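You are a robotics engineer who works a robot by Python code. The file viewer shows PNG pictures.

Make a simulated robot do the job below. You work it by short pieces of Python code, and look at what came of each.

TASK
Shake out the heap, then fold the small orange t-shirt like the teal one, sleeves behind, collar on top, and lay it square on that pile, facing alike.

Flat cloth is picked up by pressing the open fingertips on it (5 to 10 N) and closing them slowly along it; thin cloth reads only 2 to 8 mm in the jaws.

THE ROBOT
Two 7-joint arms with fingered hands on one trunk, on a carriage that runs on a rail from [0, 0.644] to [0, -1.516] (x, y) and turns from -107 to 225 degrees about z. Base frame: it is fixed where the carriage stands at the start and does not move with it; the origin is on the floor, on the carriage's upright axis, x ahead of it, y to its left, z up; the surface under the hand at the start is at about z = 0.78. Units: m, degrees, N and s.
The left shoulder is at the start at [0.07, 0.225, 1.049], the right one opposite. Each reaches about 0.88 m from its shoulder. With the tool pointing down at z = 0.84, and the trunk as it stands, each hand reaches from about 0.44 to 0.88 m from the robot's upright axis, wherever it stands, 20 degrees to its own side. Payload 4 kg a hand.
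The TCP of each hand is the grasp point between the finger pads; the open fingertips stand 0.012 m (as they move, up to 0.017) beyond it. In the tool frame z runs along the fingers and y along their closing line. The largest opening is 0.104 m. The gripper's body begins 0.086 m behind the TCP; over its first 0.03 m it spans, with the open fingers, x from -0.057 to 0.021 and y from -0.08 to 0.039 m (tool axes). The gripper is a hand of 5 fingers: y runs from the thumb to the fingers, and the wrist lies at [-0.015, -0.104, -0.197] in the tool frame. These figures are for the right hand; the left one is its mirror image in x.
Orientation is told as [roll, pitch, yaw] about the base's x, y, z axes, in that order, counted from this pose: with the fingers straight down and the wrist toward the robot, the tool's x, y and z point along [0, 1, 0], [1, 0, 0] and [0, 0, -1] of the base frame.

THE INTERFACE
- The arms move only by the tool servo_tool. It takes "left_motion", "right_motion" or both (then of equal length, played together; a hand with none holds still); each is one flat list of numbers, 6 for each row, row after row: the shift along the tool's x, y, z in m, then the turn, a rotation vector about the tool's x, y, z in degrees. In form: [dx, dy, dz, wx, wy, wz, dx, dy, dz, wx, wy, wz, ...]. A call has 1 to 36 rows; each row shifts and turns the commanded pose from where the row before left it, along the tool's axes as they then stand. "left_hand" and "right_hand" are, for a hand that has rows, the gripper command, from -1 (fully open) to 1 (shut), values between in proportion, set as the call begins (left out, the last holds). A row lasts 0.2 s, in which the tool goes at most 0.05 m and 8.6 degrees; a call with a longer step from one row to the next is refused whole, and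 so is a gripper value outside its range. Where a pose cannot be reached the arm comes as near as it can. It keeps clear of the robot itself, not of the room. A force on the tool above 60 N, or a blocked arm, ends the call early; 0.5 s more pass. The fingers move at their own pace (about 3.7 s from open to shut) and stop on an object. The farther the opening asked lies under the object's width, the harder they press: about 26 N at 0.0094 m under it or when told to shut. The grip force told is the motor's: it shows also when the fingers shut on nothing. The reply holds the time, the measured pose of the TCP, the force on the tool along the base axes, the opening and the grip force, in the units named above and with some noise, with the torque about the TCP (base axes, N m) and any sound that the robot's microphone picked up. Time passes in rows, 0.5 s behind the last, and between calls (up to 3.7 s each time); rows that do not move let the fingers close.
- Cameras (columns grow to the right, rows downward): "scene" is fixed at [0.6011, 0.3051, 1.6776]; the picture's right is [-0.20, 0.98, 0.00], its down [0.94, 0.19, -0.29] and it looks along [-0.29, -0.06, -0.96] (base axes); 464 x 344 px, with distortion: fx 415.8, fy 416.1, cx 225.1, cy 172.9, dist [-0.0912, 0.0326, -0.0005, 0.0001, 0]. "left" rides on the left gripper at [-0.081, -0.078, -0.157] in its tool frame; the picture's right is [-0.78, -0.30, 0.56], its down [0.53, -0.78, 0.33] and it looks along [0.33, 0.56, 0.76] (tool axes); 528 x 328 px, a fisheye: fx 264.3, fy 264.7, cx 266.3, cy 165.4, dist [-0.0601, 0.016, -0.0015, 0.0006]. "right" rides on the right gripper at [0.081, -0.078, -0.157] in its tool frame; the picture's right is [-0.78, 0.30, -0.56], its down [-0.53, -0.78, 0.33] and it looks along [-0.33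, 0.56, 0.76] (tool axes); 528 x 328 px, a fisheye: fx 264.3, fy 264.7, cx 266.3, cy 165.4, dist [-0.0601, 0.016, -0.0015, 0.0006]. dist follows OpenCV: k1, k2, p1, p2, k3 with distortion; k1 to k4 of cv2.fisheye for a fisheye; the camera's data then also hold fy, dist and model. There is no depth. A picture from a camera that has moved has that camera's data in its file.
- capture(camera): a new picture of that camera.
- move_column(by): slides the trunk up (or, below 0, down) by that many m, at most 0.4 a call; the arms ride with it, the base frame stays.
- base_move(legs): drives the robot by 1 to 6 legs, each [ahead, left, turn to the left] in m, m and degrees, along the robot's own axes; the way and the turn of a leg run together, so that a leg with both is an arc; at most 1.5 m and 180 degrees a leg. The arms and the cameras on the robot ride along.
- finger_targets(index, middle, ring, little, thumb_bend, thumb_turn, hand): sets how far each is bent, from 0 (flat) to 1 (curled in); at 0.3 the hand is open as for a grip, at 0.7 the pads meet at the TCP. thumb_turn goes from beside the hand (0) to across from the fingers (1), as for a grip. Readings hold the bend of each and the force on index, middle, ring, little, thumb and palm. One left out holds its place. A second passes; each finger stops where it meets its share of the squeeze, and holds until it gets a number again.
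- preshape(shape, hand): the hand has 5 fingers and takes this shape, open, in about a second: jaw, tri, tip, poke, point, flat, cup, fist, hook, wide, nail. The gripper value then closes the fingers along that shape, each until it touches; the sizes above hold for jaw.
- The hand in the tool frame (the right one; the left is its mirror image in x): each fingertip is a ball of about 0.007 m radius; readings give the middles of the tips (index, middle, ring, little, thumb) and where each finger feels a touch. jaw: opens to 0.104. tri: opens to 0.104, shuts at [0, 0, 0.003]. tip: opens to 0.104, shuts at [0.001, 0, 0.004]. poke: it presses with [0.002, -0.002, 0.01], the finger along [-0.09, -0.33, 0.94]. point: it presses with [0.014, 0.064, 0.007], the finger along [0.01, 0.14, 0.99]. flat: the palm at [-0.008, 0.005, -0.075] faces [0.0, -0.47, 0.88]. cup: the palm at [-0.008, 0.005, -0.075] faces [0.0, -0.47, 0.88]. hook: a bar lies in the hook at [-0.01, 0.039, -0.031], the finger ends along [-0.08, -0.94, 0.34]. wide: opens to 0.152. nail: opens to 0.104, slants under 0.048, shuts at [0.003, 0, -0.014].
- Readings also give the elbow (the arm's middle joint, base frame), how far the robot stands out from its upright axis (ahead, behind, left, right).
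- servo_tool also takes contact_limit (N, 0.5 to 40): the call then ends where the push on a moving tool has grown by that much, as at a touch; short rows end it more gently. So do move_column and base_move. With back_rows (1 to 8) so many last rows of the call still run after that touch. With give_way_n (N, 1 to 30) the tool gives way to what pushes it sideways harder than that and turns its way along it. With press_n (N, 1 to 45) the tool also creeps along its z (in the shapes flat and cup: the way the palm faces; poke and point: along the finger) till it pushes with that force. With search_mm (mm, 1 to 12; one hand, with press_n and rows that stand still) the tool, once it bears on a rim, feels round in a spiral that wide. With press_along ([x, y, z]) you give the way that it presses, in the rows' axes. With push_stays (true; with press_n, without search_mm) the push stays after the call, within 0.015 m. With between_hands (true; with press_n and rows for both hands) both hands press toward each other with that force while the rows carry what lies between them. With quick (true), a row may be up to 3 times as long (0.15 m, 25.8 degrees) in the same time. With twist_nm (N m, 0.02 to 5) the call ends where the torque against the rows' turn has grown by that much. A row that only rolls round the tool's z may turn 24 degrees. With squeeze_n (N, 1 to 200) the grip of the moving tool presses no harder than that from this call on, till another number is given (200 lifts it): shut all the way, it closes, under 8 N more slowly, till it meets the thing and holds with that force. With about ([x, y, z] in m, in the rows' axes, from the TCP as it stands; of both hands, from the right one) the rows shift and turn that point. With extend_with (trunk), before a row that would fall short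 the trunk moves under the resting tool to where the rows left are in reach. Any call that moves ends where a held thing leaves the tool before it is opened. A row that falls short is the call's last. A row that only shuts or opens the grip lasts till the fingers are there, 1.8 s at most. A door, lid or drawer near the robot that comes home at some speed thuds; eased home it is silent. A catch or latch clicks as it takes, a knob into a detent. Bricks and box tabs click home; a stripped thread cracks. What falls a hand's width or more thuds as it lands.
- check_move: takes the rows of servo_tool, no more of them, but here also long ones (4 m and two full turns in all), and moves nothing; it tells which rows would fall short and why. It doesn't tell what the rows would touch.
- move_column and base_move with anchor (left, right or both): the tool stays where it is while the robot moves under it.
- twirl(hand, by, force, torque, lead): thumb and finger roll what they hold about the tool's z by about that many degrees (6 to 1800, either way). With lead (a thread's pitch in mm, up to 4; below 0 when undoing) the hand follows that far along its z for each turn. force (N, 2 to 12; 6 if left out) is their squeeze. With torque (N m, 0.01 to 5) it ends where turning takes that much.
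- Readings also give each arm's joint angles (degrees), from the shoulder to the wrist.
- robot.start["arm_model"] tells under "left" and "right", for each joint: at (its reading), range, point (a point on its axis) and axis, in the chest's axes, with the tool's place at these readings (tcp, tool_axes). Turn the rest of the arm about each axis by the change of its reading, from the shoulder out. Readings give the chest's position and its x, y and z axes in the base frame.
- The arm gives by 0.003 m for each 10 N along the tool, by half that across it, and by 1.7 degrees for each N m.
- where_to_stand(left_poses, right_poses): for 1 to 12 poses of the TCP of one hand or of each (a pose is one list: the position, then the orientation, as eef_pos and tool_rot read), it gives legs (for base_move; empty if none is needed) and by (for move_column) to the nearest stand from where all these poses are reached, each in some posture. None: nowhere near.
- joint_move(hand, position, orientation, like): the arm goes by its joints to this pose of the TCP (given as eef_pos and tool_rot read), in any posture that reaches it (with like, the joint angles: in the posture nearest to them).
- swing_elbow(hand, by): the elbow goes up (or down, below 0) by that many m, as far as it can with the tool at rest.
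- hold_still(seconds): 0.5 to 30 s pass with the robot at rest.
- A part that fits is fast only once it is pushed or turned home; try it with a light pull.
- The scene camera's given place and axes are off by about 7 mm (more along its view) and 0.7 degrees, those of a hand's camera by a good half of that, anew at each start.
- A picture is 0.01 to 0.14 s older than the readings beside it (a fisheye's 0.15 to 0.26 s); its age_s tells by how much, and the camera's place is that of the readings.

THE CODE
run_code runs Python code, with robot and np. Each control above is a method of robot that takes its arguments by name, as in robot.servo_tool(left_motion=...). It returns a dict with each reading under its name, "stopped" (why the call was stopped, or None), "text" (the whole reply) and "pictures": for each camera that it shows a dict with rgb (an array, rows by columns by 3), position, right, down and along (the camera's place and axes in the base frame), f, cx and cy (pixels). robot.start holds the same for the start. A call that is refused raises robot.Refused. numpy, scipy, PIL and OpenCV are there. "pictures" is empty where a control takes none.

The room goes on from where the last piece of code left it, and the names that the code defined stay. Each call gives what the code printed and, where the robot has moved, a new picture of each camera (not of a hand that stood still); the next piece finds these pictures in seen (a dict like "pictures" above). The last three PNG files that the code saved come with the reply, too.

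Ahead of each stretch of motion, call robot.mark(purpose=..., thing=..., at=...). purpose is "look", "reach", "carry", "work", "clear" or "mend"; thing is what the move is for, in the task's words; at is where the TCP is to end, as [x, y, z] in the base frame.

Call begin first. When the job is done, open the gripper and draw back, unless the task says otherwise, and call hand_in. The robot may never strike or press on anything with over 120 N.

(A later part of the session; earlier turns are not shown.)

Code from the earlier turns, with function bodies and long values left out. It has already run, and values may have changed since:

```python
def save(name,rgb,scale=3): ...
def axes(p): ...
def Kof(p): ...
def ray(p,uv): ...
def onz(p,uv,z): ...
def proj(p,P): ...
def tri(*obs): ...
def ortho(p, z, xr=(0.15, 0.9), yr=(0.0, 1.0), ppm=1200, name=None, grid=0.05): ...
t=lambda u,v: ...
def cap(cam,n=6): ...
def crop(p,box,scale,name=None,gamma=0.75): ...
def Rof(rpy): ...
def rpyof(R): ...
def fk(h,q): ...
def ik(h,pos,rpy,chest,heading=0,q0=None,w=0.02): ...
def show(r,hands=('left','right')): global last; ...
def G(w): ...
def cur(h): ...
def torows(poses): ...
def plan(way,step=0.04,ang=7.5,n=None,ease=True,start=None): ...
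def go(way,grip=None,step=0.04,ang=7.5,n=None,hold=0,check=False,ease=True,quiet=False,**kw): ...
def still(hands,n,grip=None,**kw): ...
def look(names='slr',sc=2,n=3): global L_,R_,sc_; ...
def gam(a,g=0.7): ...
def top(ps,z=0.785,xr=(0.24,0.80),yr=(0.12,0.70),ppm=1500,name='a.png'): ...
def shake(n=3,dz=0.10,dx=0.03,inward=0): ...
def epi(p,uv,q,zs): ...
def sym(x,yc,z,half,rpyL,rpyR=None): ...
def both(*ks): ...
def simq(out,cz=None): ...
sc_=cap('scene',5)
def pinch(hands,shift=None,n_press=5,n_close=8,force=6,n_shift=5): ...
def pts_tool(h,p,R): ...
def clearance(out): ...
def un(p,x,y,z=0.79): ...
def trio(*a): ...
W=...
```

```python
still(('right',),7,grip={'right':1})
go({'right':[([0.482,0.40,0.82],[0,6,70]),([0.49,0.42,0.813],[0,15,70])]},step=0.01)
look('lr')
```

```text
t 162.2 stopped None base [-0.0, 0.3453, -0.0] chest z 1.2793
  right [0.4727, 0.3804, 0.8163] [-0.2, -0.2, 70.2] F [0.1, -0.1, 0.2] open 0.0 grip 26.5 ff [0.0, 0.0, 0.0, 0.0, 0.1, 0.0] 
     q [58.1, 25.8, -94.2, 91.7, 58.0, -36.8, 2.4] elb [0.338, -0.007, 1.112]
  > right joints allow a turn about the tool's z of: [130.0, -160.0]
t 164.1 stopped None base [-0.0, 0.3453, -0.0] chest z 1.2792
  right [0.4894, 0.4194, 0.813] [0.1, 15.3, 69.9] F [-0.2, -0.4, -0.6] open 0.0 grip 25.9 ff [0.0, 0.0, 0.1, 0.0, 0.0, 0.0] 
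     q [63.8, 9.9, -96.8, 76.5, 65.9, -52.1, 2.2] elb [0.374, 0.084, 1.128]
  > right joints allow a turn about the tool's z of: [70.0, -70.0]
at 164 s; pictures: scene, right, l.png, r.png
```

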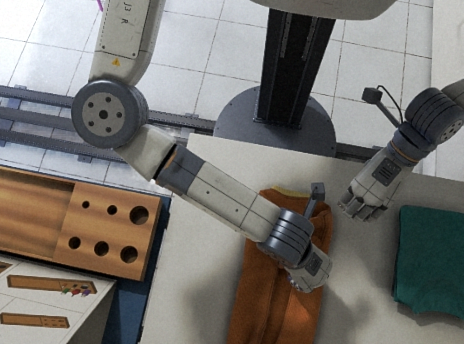

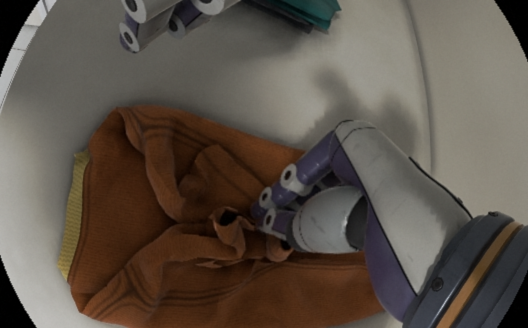

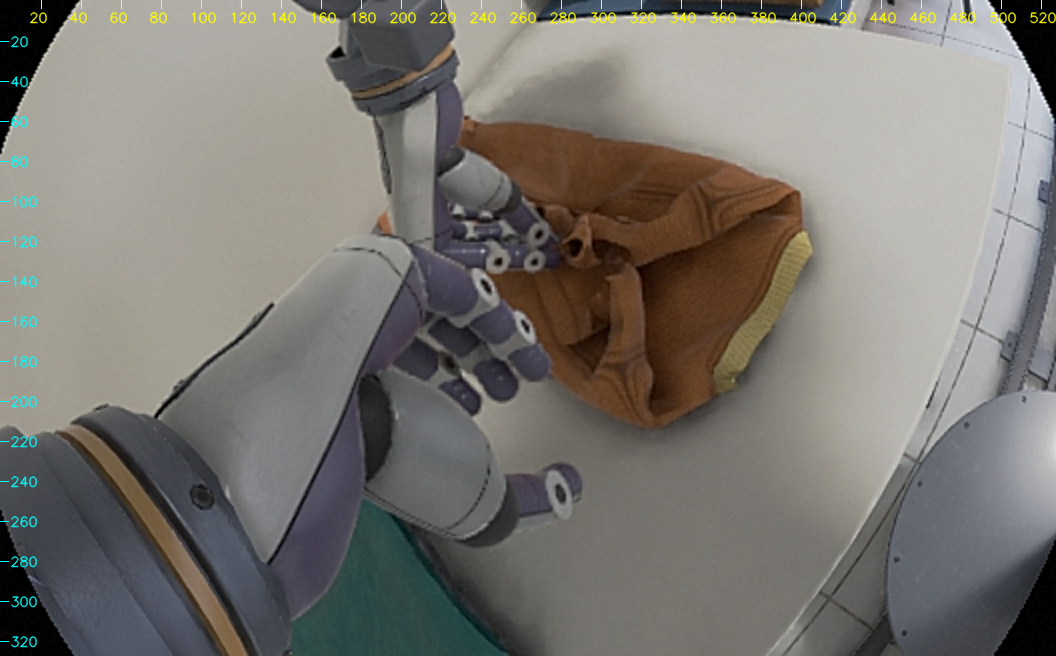

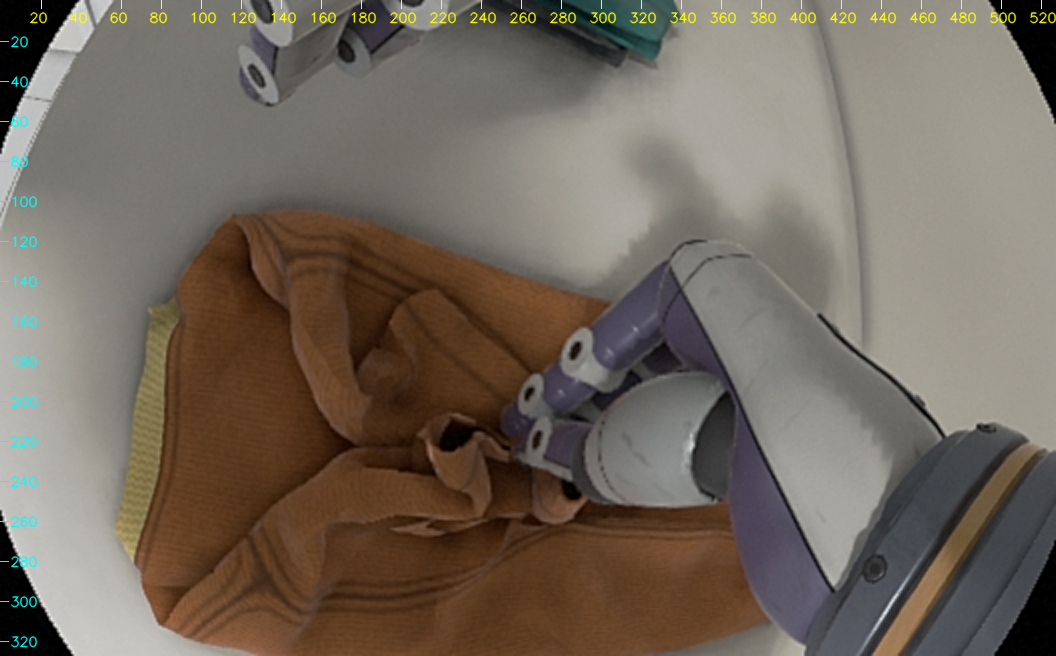

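```python
go({'right':[([0.494,0.428,0.804],[0,20,70])]},step=0.006)
robot.mark(purpose='reach',thing='orange t-shirt: shoulders',at=[0.368,0.33,0.85])
still(('right',),4,grip={'right':G(0.034)})
W={'left':[([0.356,0.50,0.885],[0,-5,-30]),([0.358,0.49,0.88],[0,-6,-27]),([0.362,0.47,0.86],[0,-8,-22])],
   'right':[([0.494,0.43,0.845],[0,15,68]),([0.44,0.365,0.88],[0,3,48]),([0.362,0.325,0.86],[0,-8,22])]}
out=go(W,check=True,step=0.03)
```

```text
t 165.1 stopped None base [-0.0, 0.3453, -0.0] chest z 1.2792
  right [0.4944, 0.4283, 0.8039] [0.1, 19.8, 69.9] F [-0.1, -0.8, -0.5] open 0.0 grip 26.1 ff [0.0, 0.0, 0.1, 0.0, 0.1, 0.1] 
     q [63.9, 4.7, -97.3, 69.3, 68.2, -55.5, -0.1] elb [0.376, 0.115, 1.127]
  > right joints allow a turn about the tool's z of: [70.0, -50.0]
t 167.4 stopped None base [-0.0, 0.3453, -0.0] chest z 1.2792
  right [0.4941, 0.4287, 0.8044] [0.1, 19.6, 69.9] F [0.2, -0.3, 1.5] open 0.0274 grip 1.4 ff [0.0, 0.0, 0.0, 0.1, 0.0, 0.1] 
     q [63.9, 4.8, -97.3, 69.4, 68.0, -55.4, 0.0] elb [0.376, 0.115, 1.127]
  > right joints allow a turn about the tool's z of: [70.0, -50.0]
10 rows every row is in reach
left fingertips at the last pose, as now bent (base frame): [[0.382, 0.455, 0.859], [0.388, 0.471, 0.859], [0.395, 0.486, 0.862], [0.4, 0.5, 0.875], [0.339, 0.479, 0.853]]
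right fingertips at the last pose, as now bent (base frame): [[0.382, 0.338, 0.859], [0.386, 0.322, 0.86], [0.39, 0.307, 0.862], [0.396, 0.293, 0.875], [0.349, 0.319, 0.856]]
at 168 s; pictures: scene, right
```

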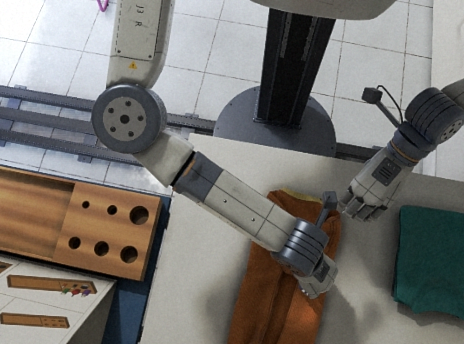

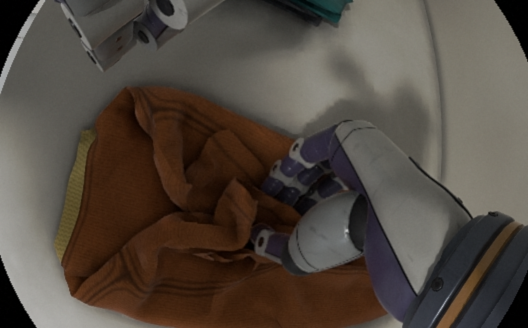

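```python
go(W,step=0.03)
look('lr',n=4)
top([sc_,L_,R_],z=0.79,xr=(0.30,0.66),yr=(0.27,0.53),ppm=2400,name='s.png')
```

```text
t 170.1 stopped None base [-0.0, 0.3453, -0.0] chest z 1.2794
  left [0.3618, 0.4694, 0.8602] [-0.1, -8.0, -22.2] F [0.4, -0.2, -0.3] open 0.0342 grip 0.1 ff [0.1, 0.1, 0.1, 0.0, 0.0, 0.0] 
     q [-12.1, 36.0, -33.6, 133.2, 1.3, -60.0, 29.1] elb [0.026, 0.763, 1.001]
  right [0.3628, 0.3246, 0.8592] [0.0, -8.1, 22.3] F [-0.2, -0.1, 0.0] open 0.0352 grip 0.0 ff [0.1, 0.0, 0.0, 0.0, 0.0, 0.0] 
     q [38.9, 35.6, -92.7, 127.5, -6.1, -76.7, 76.0] elb [0.252, -0.059, 1.055]
  > left joints allow a turn about the tool's z of: [290.0, -70.0]
  > right joints allow a turn about the tool's z of: [80.0, -80.0]
at 170 s; pictures: scene, right, left, l.png, r.png, s.png
```

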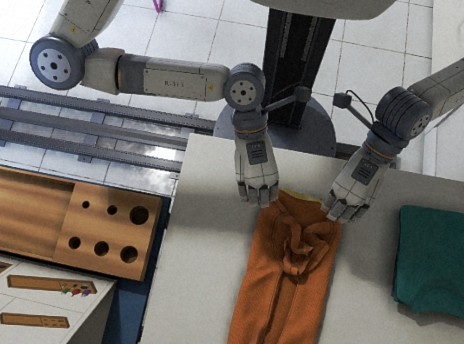

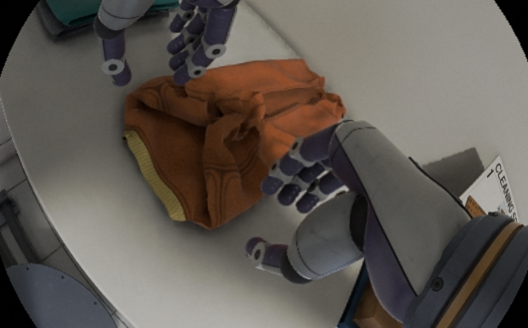

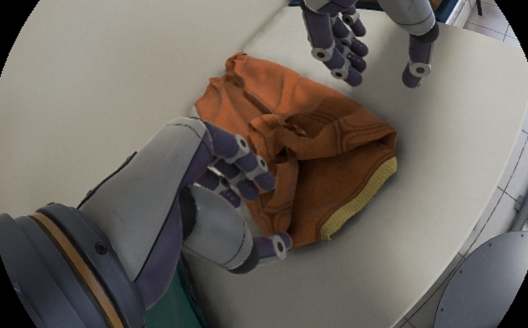

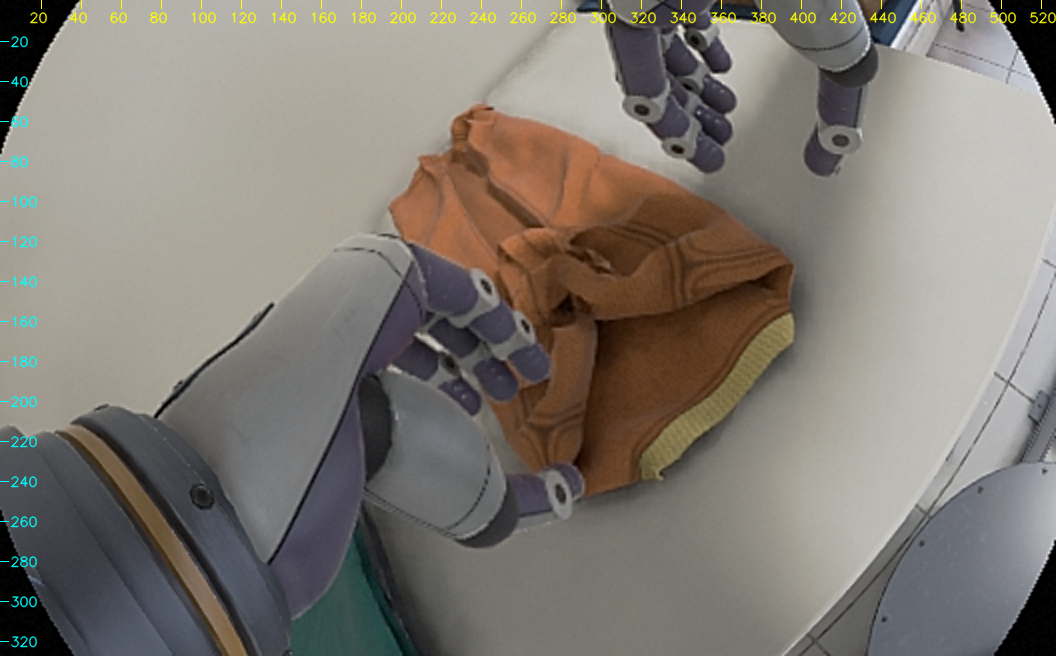

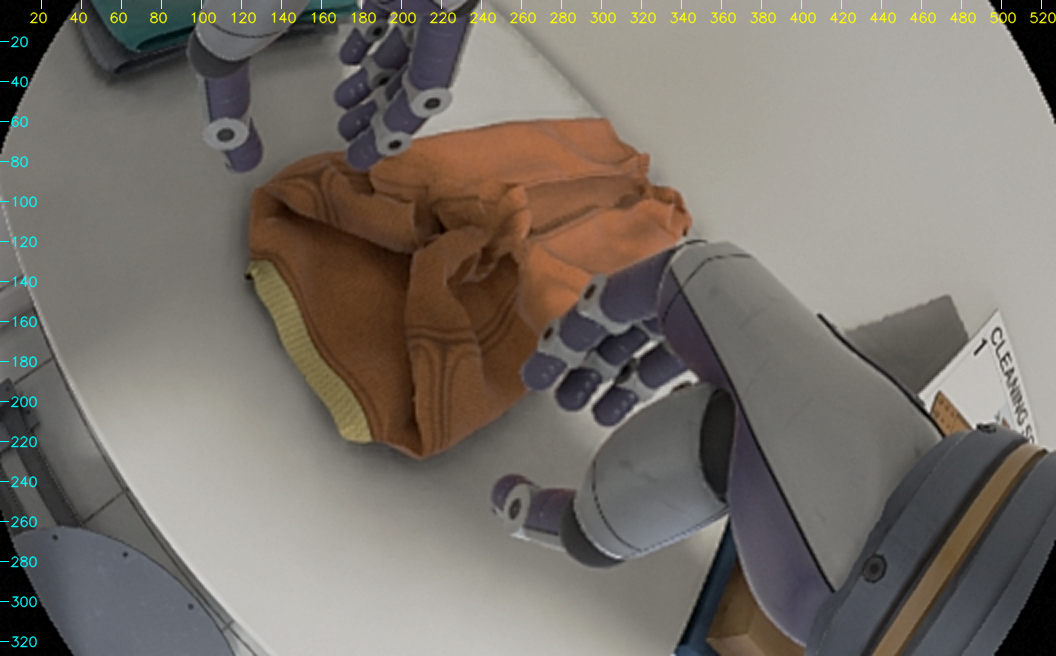

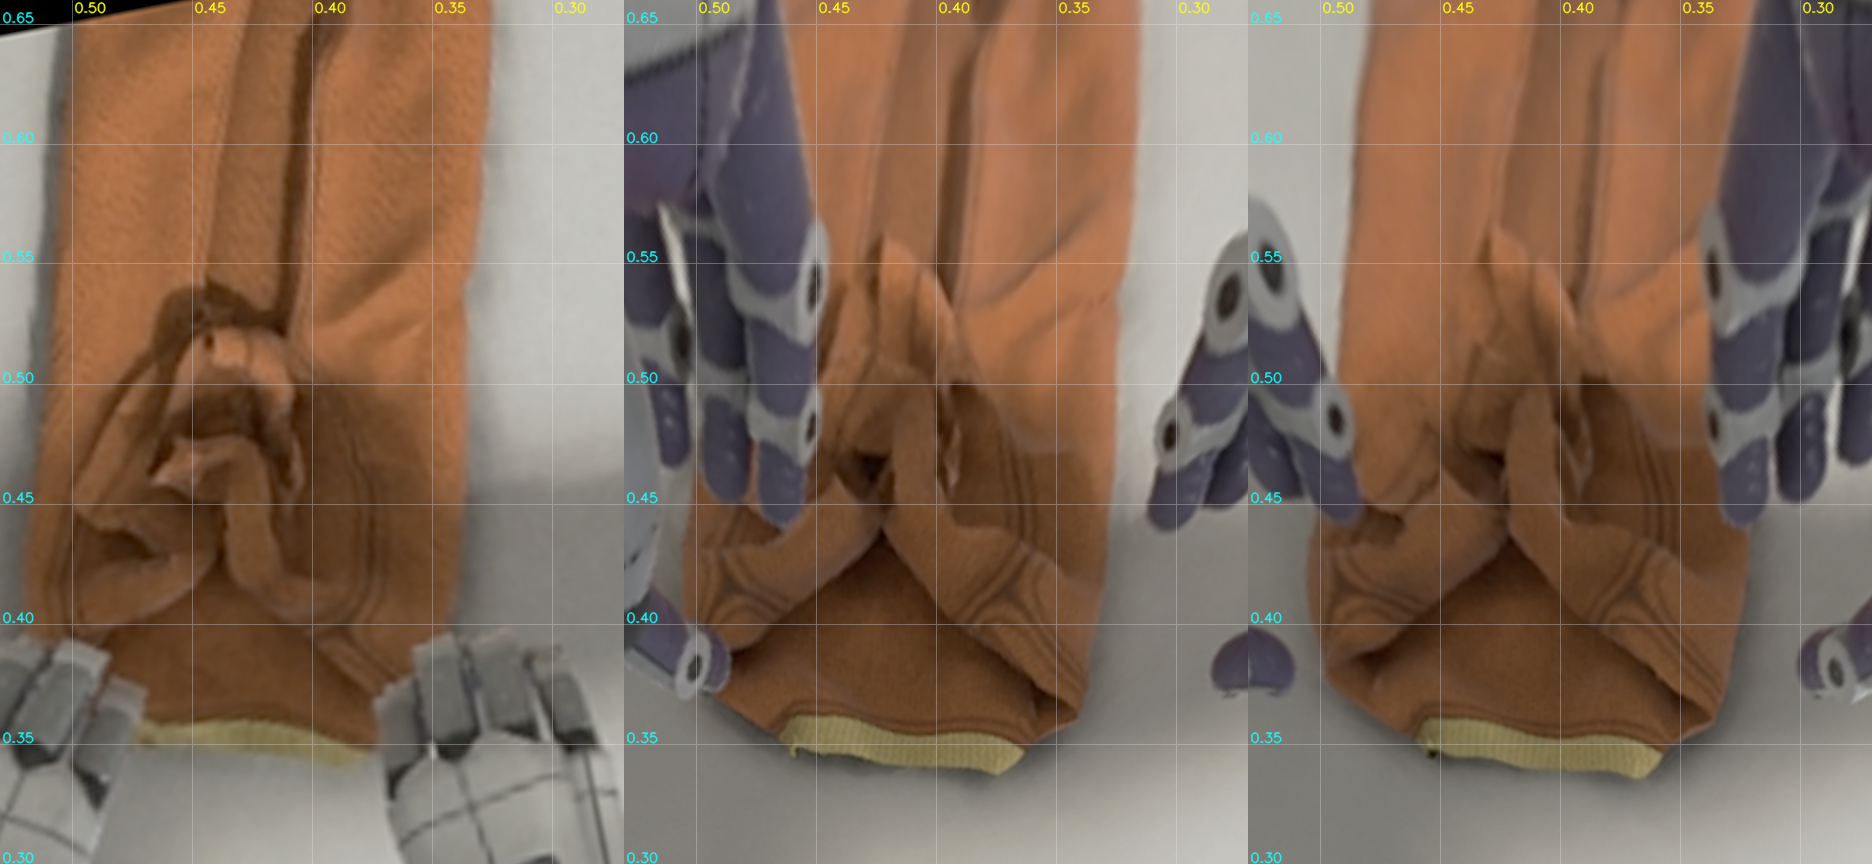

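```python
W={'left':[([0.379,0.479,0.825],[0,-8,-33]),([0.381,0.480,0.798],[0,-8,-34])],'right':[([0.370,0.348,0.825],[0,-8,26]),([0.371,0.351,0.798],[0,-8,26])]}
Wc={'left':W['left']+[([0.315,0.465,0.83],[0,-8,-30]),([0.36,0.463,0.92],[0,-5,-30]),([0.47,0.461,0.97],[0,0,-30]),([0.58,0.459,0.92],[0,6,-30]),([0.675,0.457,0.82],[0,10,-30])],
    'right':W['right']+[([0.315,0.335,0.83],[0,-8,30]),([0.36,0.333,0.92],[0,-5,30]),([0.47,0.331,0.97],[0,0,30]),([0.58,0.329,0.92],[0,6,30]),([0.675,0.327,0.82],[0,10,30])]}
out=go(Wc,check=True);simq(out)
```

```text
18 rows every row is in reach
left fingertips at the last pose, as now bent (base frame): [[0.692, 0.441, 0.812], [0.701, 0.456, 0.812], [0.71, 0.47, 0.815], [0.721, 0.481, 0.828], [0.653, 0.47, 0.822]]
right fingertips at the last pose, as now bent (base frame): [[0.692, 0.342, 0.812], [0.7, 0.327, 0.812], [0.71, 0.314, 0.816], [0.72, 0.303, 0.828], [0.653, 0.313, 0.822]]
left 0 [0.362 0.469 0.86 ] err 0.000 mg 11 [ -1.  47. -48. 133.  -2. -60.  46.] elb [0.08 0.81 1.03]
left 2 [0.378 0.478 0.831] err 0.000 mg 18 [  8.  53. -55. 126.   6. -46.  41.] elb [0.11 0.83 1.06]
left 4 [0.341 0.471 0.811] err 0.000 mg 17 [  3.  53. -59. 127.  -4. -46.  48.] elb [0.09 0.83 1.06]
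left 6 [0.327 0.464 0.869] err 0.000 mg 6 [  5.  54. -58. 138.  -1. -58.  48.] elb [0.1  0.84 1.07]
left 8 [0.375 0.463 0.932] err 0.000 mg 4 [ 29.  55. -64. 140.  19. -67.  50.] elb [0.18 0.84 1.1 ]
left 10 [0.448 0.461 0.967] err 0.000 mg 14 [ 53.  52. -73. 130.  38. -67.  48.] elb [0.25 0.83 1.15]
left 12 [0.521 0.46  0.956] err 0.000 mg 31 [ 59.  45. -74. 113.  47. -64.  38.] elb [0.29 0.8  1.15]
left 14 [0.588 0.459 0.914] err 0.000 mg 51 [ 58.  36. -72.  93.  52. -62.  26.] elb [0.32 0.76 1.13]
left 16 [0.644 0.458 0.862] err 0.000 mg 48 [ 56.  25. -68.  71.  54. -58.  13.] elb [0.34 0.7  1.11]
left 18 [0.675 0.457 0.82 ] err 0.000 mg 40 [ 56.  17. -66.  53.  56. -53.   2.] elb [0.35 0.65 1.1 ]
right 0 [0.363 0.325 0.859] err 0.000 mg 17 [  9.  29. -61. 127. -10. -73.  48.] elb [ 0.13 -0.03  0.98]
right 2 [0.37  0.347 0.831] err 0.000 mg 23 [  6.  25. -58. 121. -10. -66.  41.] elb [ 0.11 -0.01  0.97]
right 4 [0.337 0.342 0.811] err 0.000 mg 23 [  1.  28. -60. 121. -14. -62.  42.] elb [ 0.09 -0.02  0.97]
right 6 [0.327 0.334 0.869] err 0.000 mg 12 [  1.  28. -57. 132.  -8. -71.  36.] elb [ 0.09 -0.02  0.97]
right 8 [0.375 0.333 0.932] err 0.000 mg 10 [ 41.  35. -79. 134.  13. -81.  59.] elb [ 0.27 -0.05  1.06]
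right 10 [0.448 0.331 0.967] err 0.000 mg 20 [ 63.  34. -84. 124.  33. -74.  61.] elb [ 0.33 -0.05  1.15]
right 12 [0.521 0.33  0.956] err 0.000 mg 36 [ 65.  31. -81. 108.  43. -69.  49.] elb [ 0.35 -0.03  1.15]
right 14 [0.588 0.329 0.914] err 0.000 mg 46 [ 62.  23. -77.  87.  47. -64.  35.] elb [0.35 0.   1.13]
right 16 [0.644 0.328 0.862] err 0.000 mg 37 [ 59.  14. -73.  65.  50. -58.  21.] elb [0.36 0.06 1.11]
right 18 [0.675 0.327 0.82 ] err 0.000 mg 29 [ 59.   6. -72.  45.  55. -51.   9.] elb [0.37 0.1  1.11]
at 170 s; pictures: scene
```

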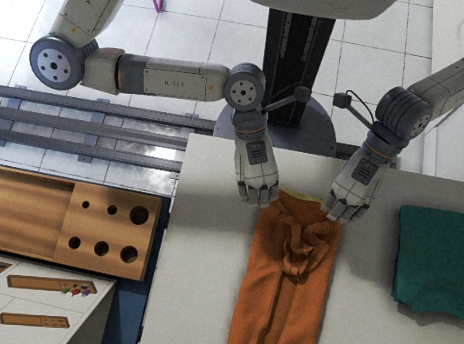

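```python
robot.mark(purpose='reach',thing='orange t-shirt: shoulder corners',at=[0.381,0.48,0.794])
go(W,step=0.02)
robot.mark(purpose='work',thing='orange t-shirt: pinch the shoulders',at=[0.381,0.48,0.794])
pinch(('left','right'),shift={'left':[0.003,0,-0.001],'right':[0.003,0,-0.001]},n_close=8,n_shift=6)
look('lr')
```

```text
t 171.2 stopped None base [0.0001, 0.3453, -0.0] chest z 1.2797
  left [0.3811, 0.4802, 0.7974] [-0.1, -8.2, -33.8] F [0.5, 0.0, -0.4] open 0.0342 grip 0.1 ff [0.1, 0.0, 0.1, 0.1, 0.1, 0.0] 
     q [-6.5, 42.1, -38.0, 119.3, 13.8, -42.0, 19.2] elb [0.055, 0.7899, 1.019]
  right [0.3713, 0.3502, 0.7982] [-0.4, -7.7, 26.0] F [0.3, 0.0, 0.1] open 0.0352 grip 0.0 ff [0.0, 0.0, 0.0, 0.0, 0.0, 0.1] 
     q [37.2, 30.8, -95.5, 115.0, -9.3, -67.4, 76.8] elb [0.253, -0.034, 1.038]
  > left joints allow a turn about the tool's z of: [270.0, -70.0]
  > right joints allow a turn about the tool's z of: [90.0, -90.0]
t 172.8 stopped None base [-0.0, 0.3453, -0.0] chest z 1.2797
  left [0.3813, 0.4793, 0.7951] [-0.1, -8.1, -33.7] F [-1.2, 1.2, 6.5] open 0.0352 grip 0.1 ff [0.0, 0.0, 0.1, 0.1, 6.6, 0.0] 
     q [-6.2, 41.7, -38.2, 118.7, 13.9, -41.9, 19.0] elb [0.056, 0.789, 1.018]
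  right [0.3711, 0.3505, 0.7959] [-0.4, -7.7, 25.9] F [0.1, -1.6, 6.9] open 0.0344 grip 0.2 ff [0.0, 0.0, 0.0, 0.0, 6.6, 0.0] 
     q [37.1, 30.6, -95.4, 114.4, -9.2, -67.0, 76.7] elb [0.253, -0.033, 1.0369]
  > left joints allow a turn about the tool's z of: [270.0, -70.0]
  > right joints allow a turn about the tool's z of: [100.0, -90.0]
t 176.6 stopped None base [-0.0, 0.3453, -0.0] chest z 1.2796
  left [0.3844, 0.4789, 0.7938] [-0.2, -8.5, -33.8] F [-1.1, -0.7, 5.4] open 0.0 grip 26.4 ff [0.0, 0.0, 0.0, 0.0, 0.0, 0.0] 
     q [-5.9, 41.5, -38.3, 118.1, 14.0, -41.3, 18.8] elb [0.057, 0.788, 1.017]
  right [0.3731, 0.3517, 0.7947] [-0.3, -8.0, 26.1] F [-1.3, 1.0, 5.7] open 0.0 grip 26.2 ff [0.0, 0.0, 0.0, 0.0, 0.1, 0.0] 
     q [36.9, 30.5, -95.3, 114.0, -9.6, -66.4, 76.8] elb [0.252, -0.033, 1.036]
  > left joints allow a turn about the tool's z of: [270.0, -70.0]
  > right joints allow a turn about the tool's z of: [100.0, -90.0]
at 177 s; pictures: scene, right, left, l.png, r.png
```

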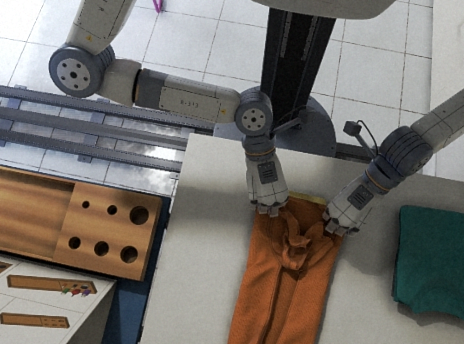

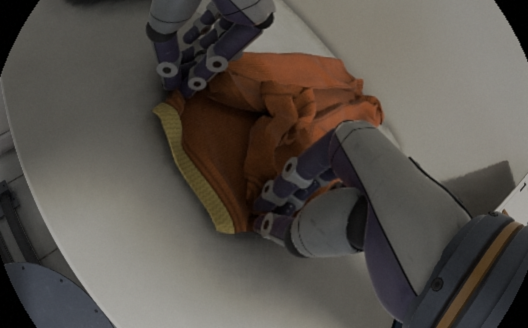

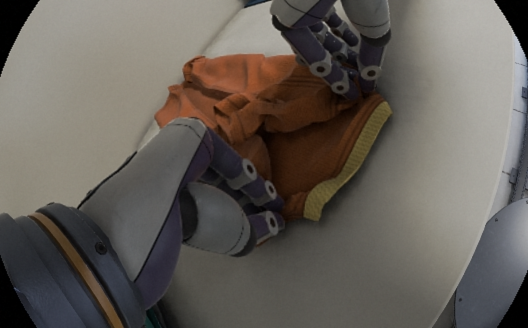

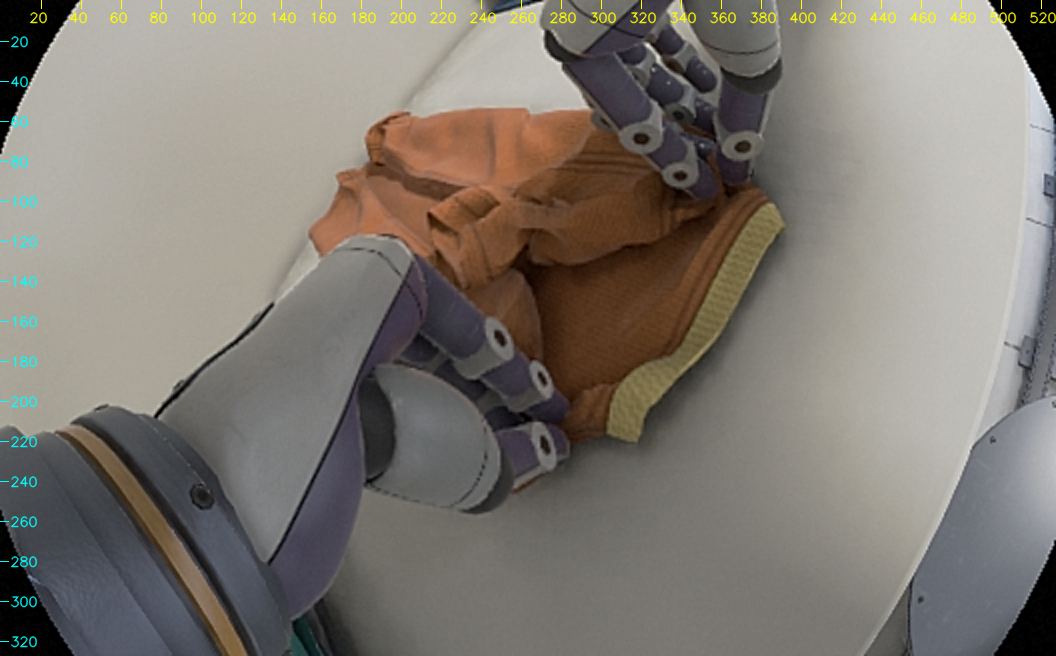

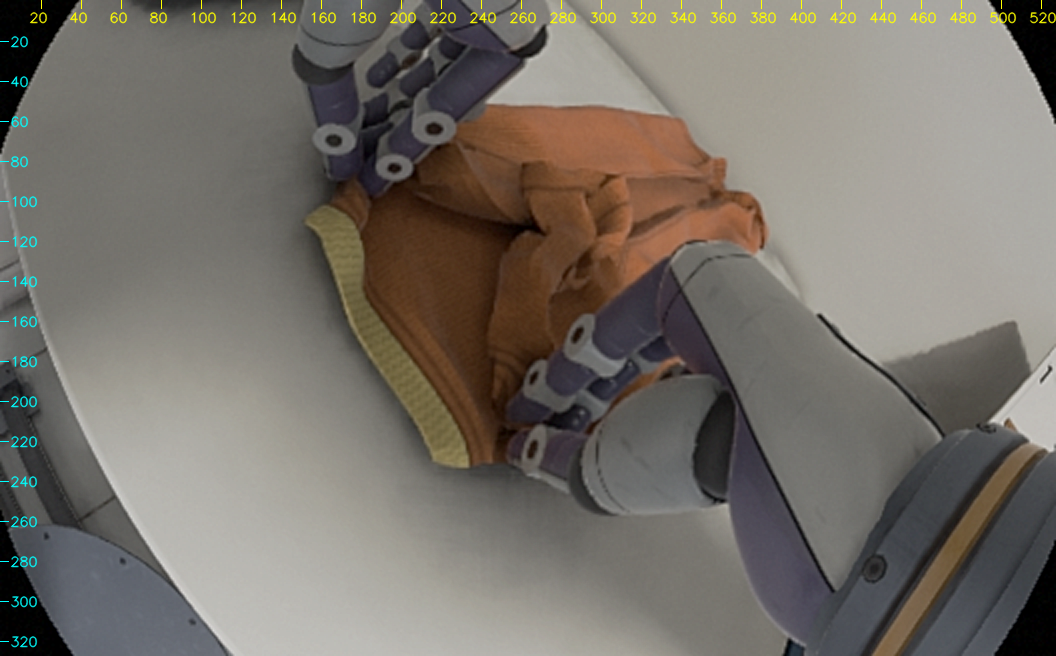

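```python
hs=0.063
W=both(sym(0.35,0.407,0.812,hs,[0,-8,-32],[0,-8,28]),sym(0.313,0.398,0.825,hs,[0,-8,-30]),sym(0.35,0.397,0.895,hs,[0,-5,-30]),sym(0.44,0.396,0.955,hs,[0,0,-30]))
go(W,check=True,step=0.02)
robot.mark(purpose='work',thing='orange t-shirt: fold the collar end over to the hem',at=[0.67,0.457,0.82])
go(W,step=0.02)
look('lr')
top([sc_,L_,R_],z=0.79,xr=(0.42,0.80),yr=(0.27,0.53),ppm=2400,name='s.png')
```

```text
16 rows every row is in reach
left fingertips at the last pose, as now bent (base frame): [[0.441, 0.452, 0.947], [0.449, 0.468, 0.948], [0.455, 0.483, 0.952], [0.464, 0.495, 0.965], [0.433, 0.463, 0.949]]
right fingertips at the last pose, as now bent (base frame): [[0.444, 0.341, 0.947], [0.453, 0.326, 0.948], [0.455, 0.308, 0.952], [0.465, 0.296, 0.965], [0.437, 0.328, 0.949]]
t 180.3 stopped None base [0.0001, 0.3453, -0.0] chest z 1.2797
  left [0.4411, 0.4592, 0.9518] [0.3, 0.1, -30.1] F [0.3, -0.2, -0.4] open 0.0 grip 25.8 ff [0.1, 0.0, 0.1, 0.0, 0.0, 0.0] 
     q [17.0, 31.0, -32.2, 129.1, 28.5, -85.6, 18.4] elb [0.172, 0.738, 1.001]
  right [0.4419, 0.3325, 0.9526] [0.0, 0.2, 29.9] F [0.1, 0.3, -0.3] open 0.0 grip 26.1 ff [0.1, 0.0, 0.0, 0.0, 0.0, 0.0] 
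     q [58.0, 33.8, -81.7, 123.6, 31.4, -75.8, 59.1] elb [0.323, -0.05, 1.127]
  > left joints allow a turn about the tool's z of: [220.0, -70.0]
  > right joints allow a turn about the tool's z of: [50.0, -220.0]
at 181 s; pictures: scene, right, left, l.png, r.png, s.png
```

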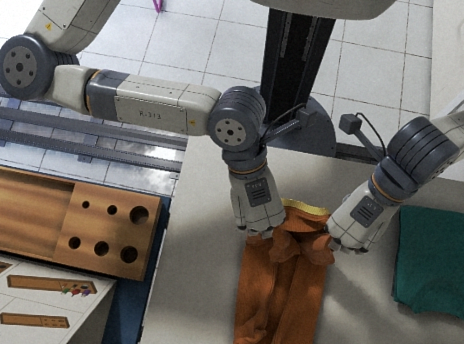

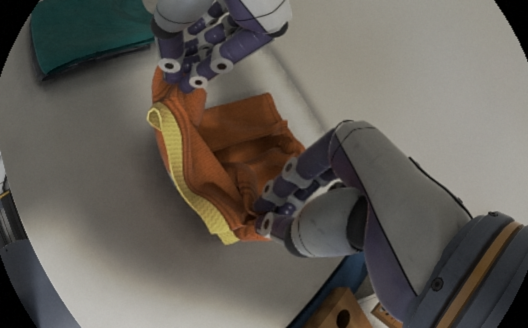

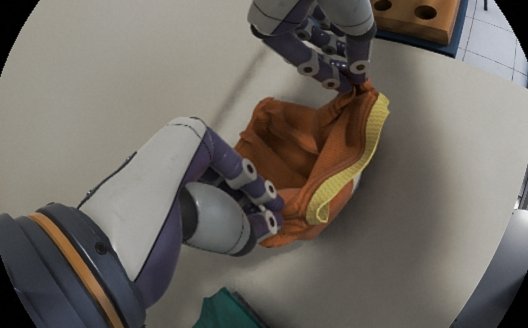

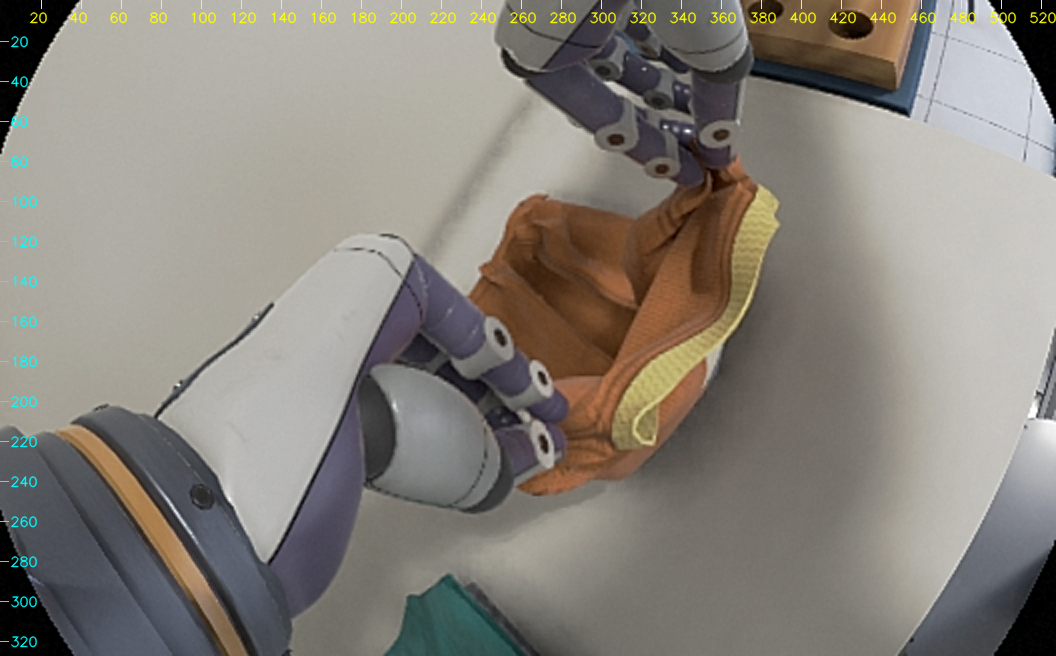

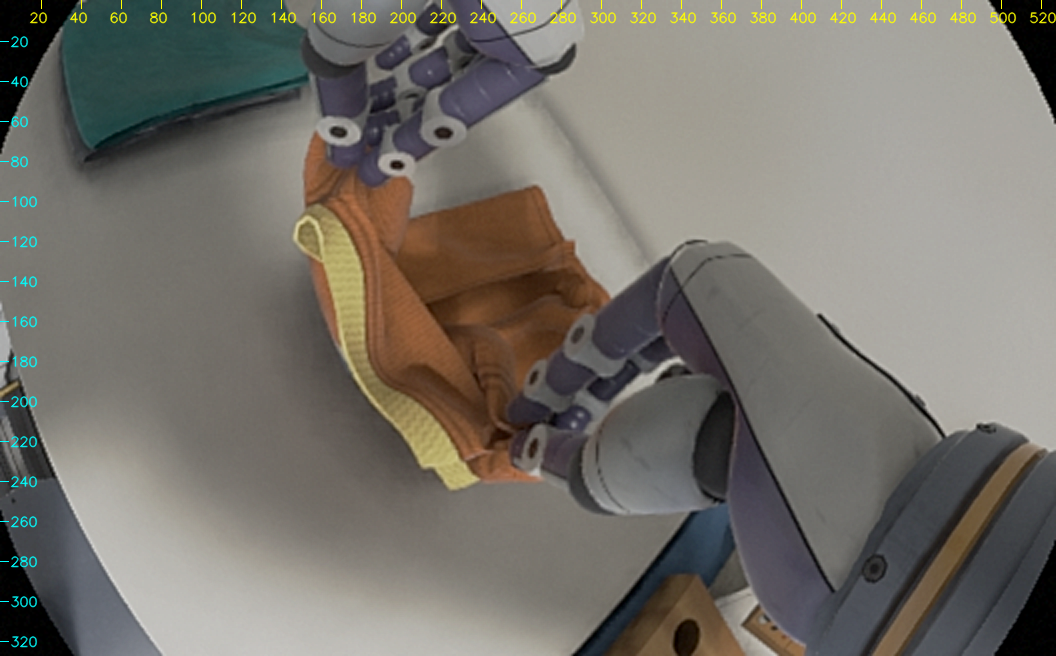

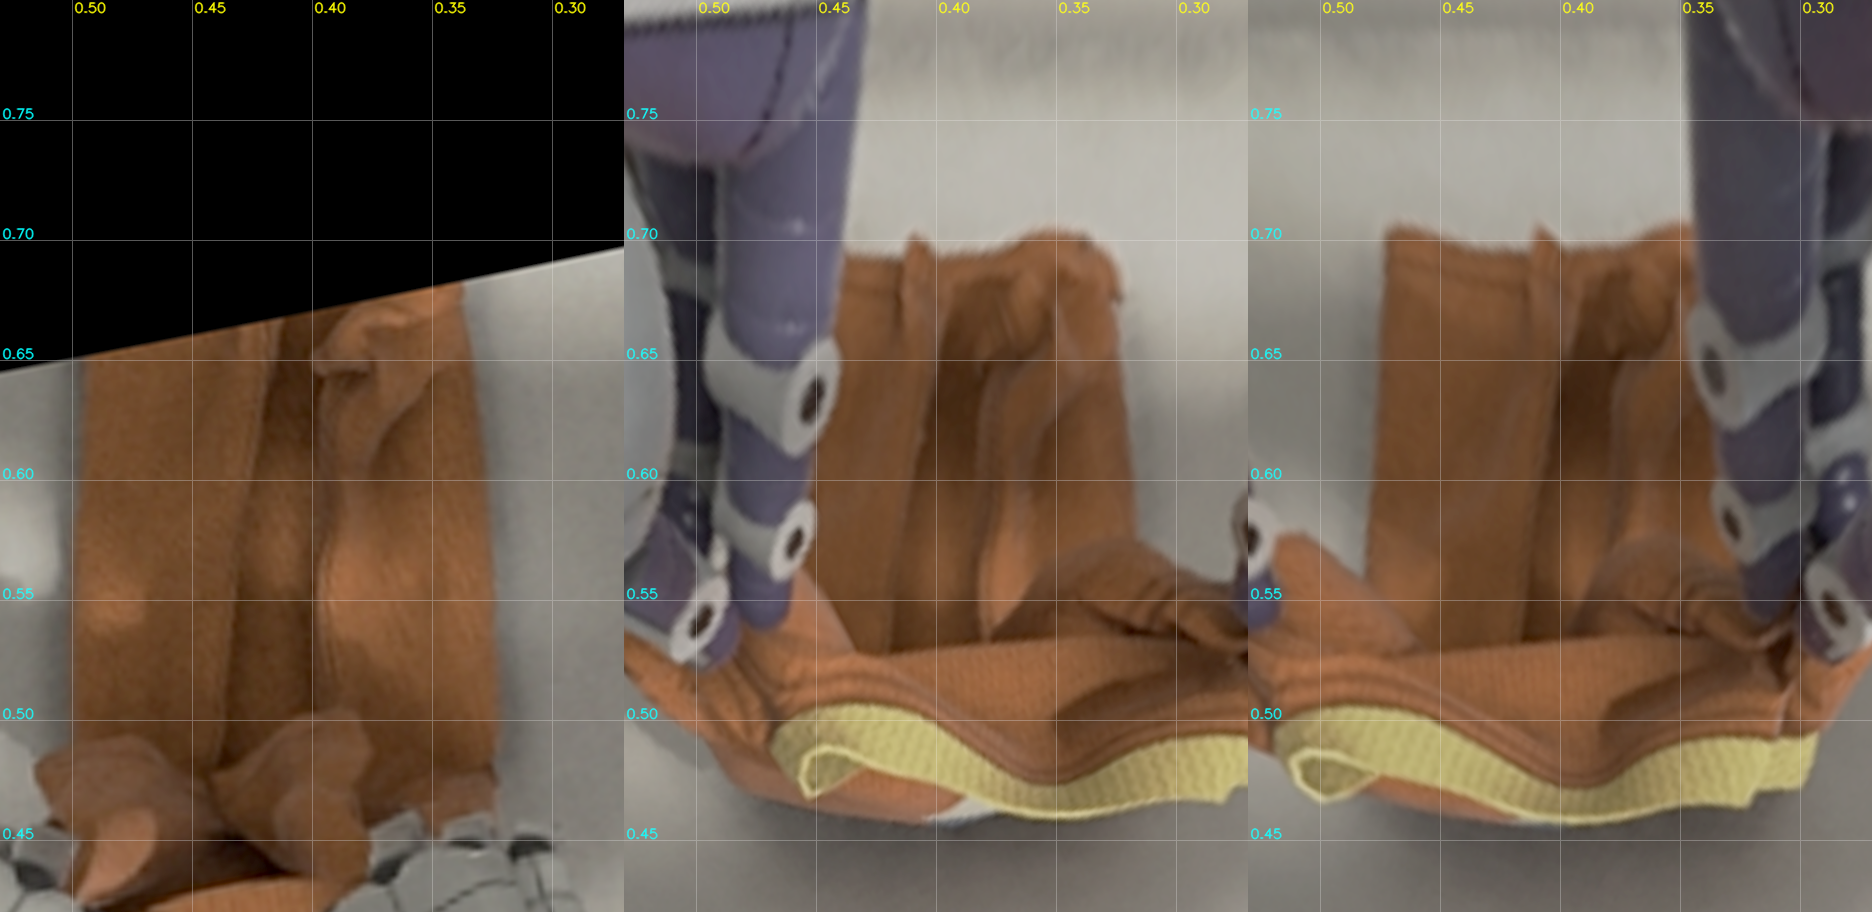

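```python
W=both(sym(0.53,0.397,0.955,hs,[0,4,-30]),sym(0.61,0.398,0.905,hs,[0,9,-30]),sym(0.668,0.399,0.838,hs,[0,14,-30]))
go(W,check=True,step=0.02)
go(W,step=0.02)
look('lr')
top([sc_,L_,R_],z=0.80,xr=(0.42,0.80),yr=(0.27,0.53),ppm=2400,name='s.png')
```

```text
14 rows every row is in reach
left fingertips at the last pose, as now bent (base frame): [[0.667, 0.455, 0.831], [0.674, 0.472, 0.833], [0.681, 0.486, 0.837], [0.693, 0.496, 0.849], [0.66, 0.466, 0.836]]
right fingertips at the last pose, as now bent (base frame): [[0.67, 0.343, 0.83], [0.678, 0.328, 0.831], [0.682, 0.311, 0.837], [0.694, 0.3, 0.849], [0.663, 0.331, 0.835]]
t 184.4 stopped None base [0.0001, 0.3453, -0.0] chest z 1.2796
  left [0.6671, 0.4618, 0.8368] [-0.2, 14.2, -30.2] F [0.3, -0.1, 0.1] open 0.0 grip 26.0 ff [0.0, 0.0, 0.0, 0.0, 0.0, 0.1] 
     q [47.7, 9.3, -37.9, 53.3, 35.9, -68.5, -7.9] elb [0.33, 0.616, 1.064]
  right [0.6674, 0.3349, 0.8366] [0.1, 13.8, 29.9] F [0.1, -0.2, 0.1] open 0.0 grip 26.3 ff [0.0, 0.0, 0.1, 0.0, 0.0, 0.0] 
     q [63.2, 5.4, -77.7, 44.8, 59.8, -54.9, 11.5] elb [0.377, 0.111, 1.13]
  > left joints allow a turn about the tool's z of: [30.0, -70.0]
  > right joints allow a turn about the tool's z of: [60.0, -30.0]
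at 185 s; pictures: scene, right, left, l.png, r.png, s.png
```

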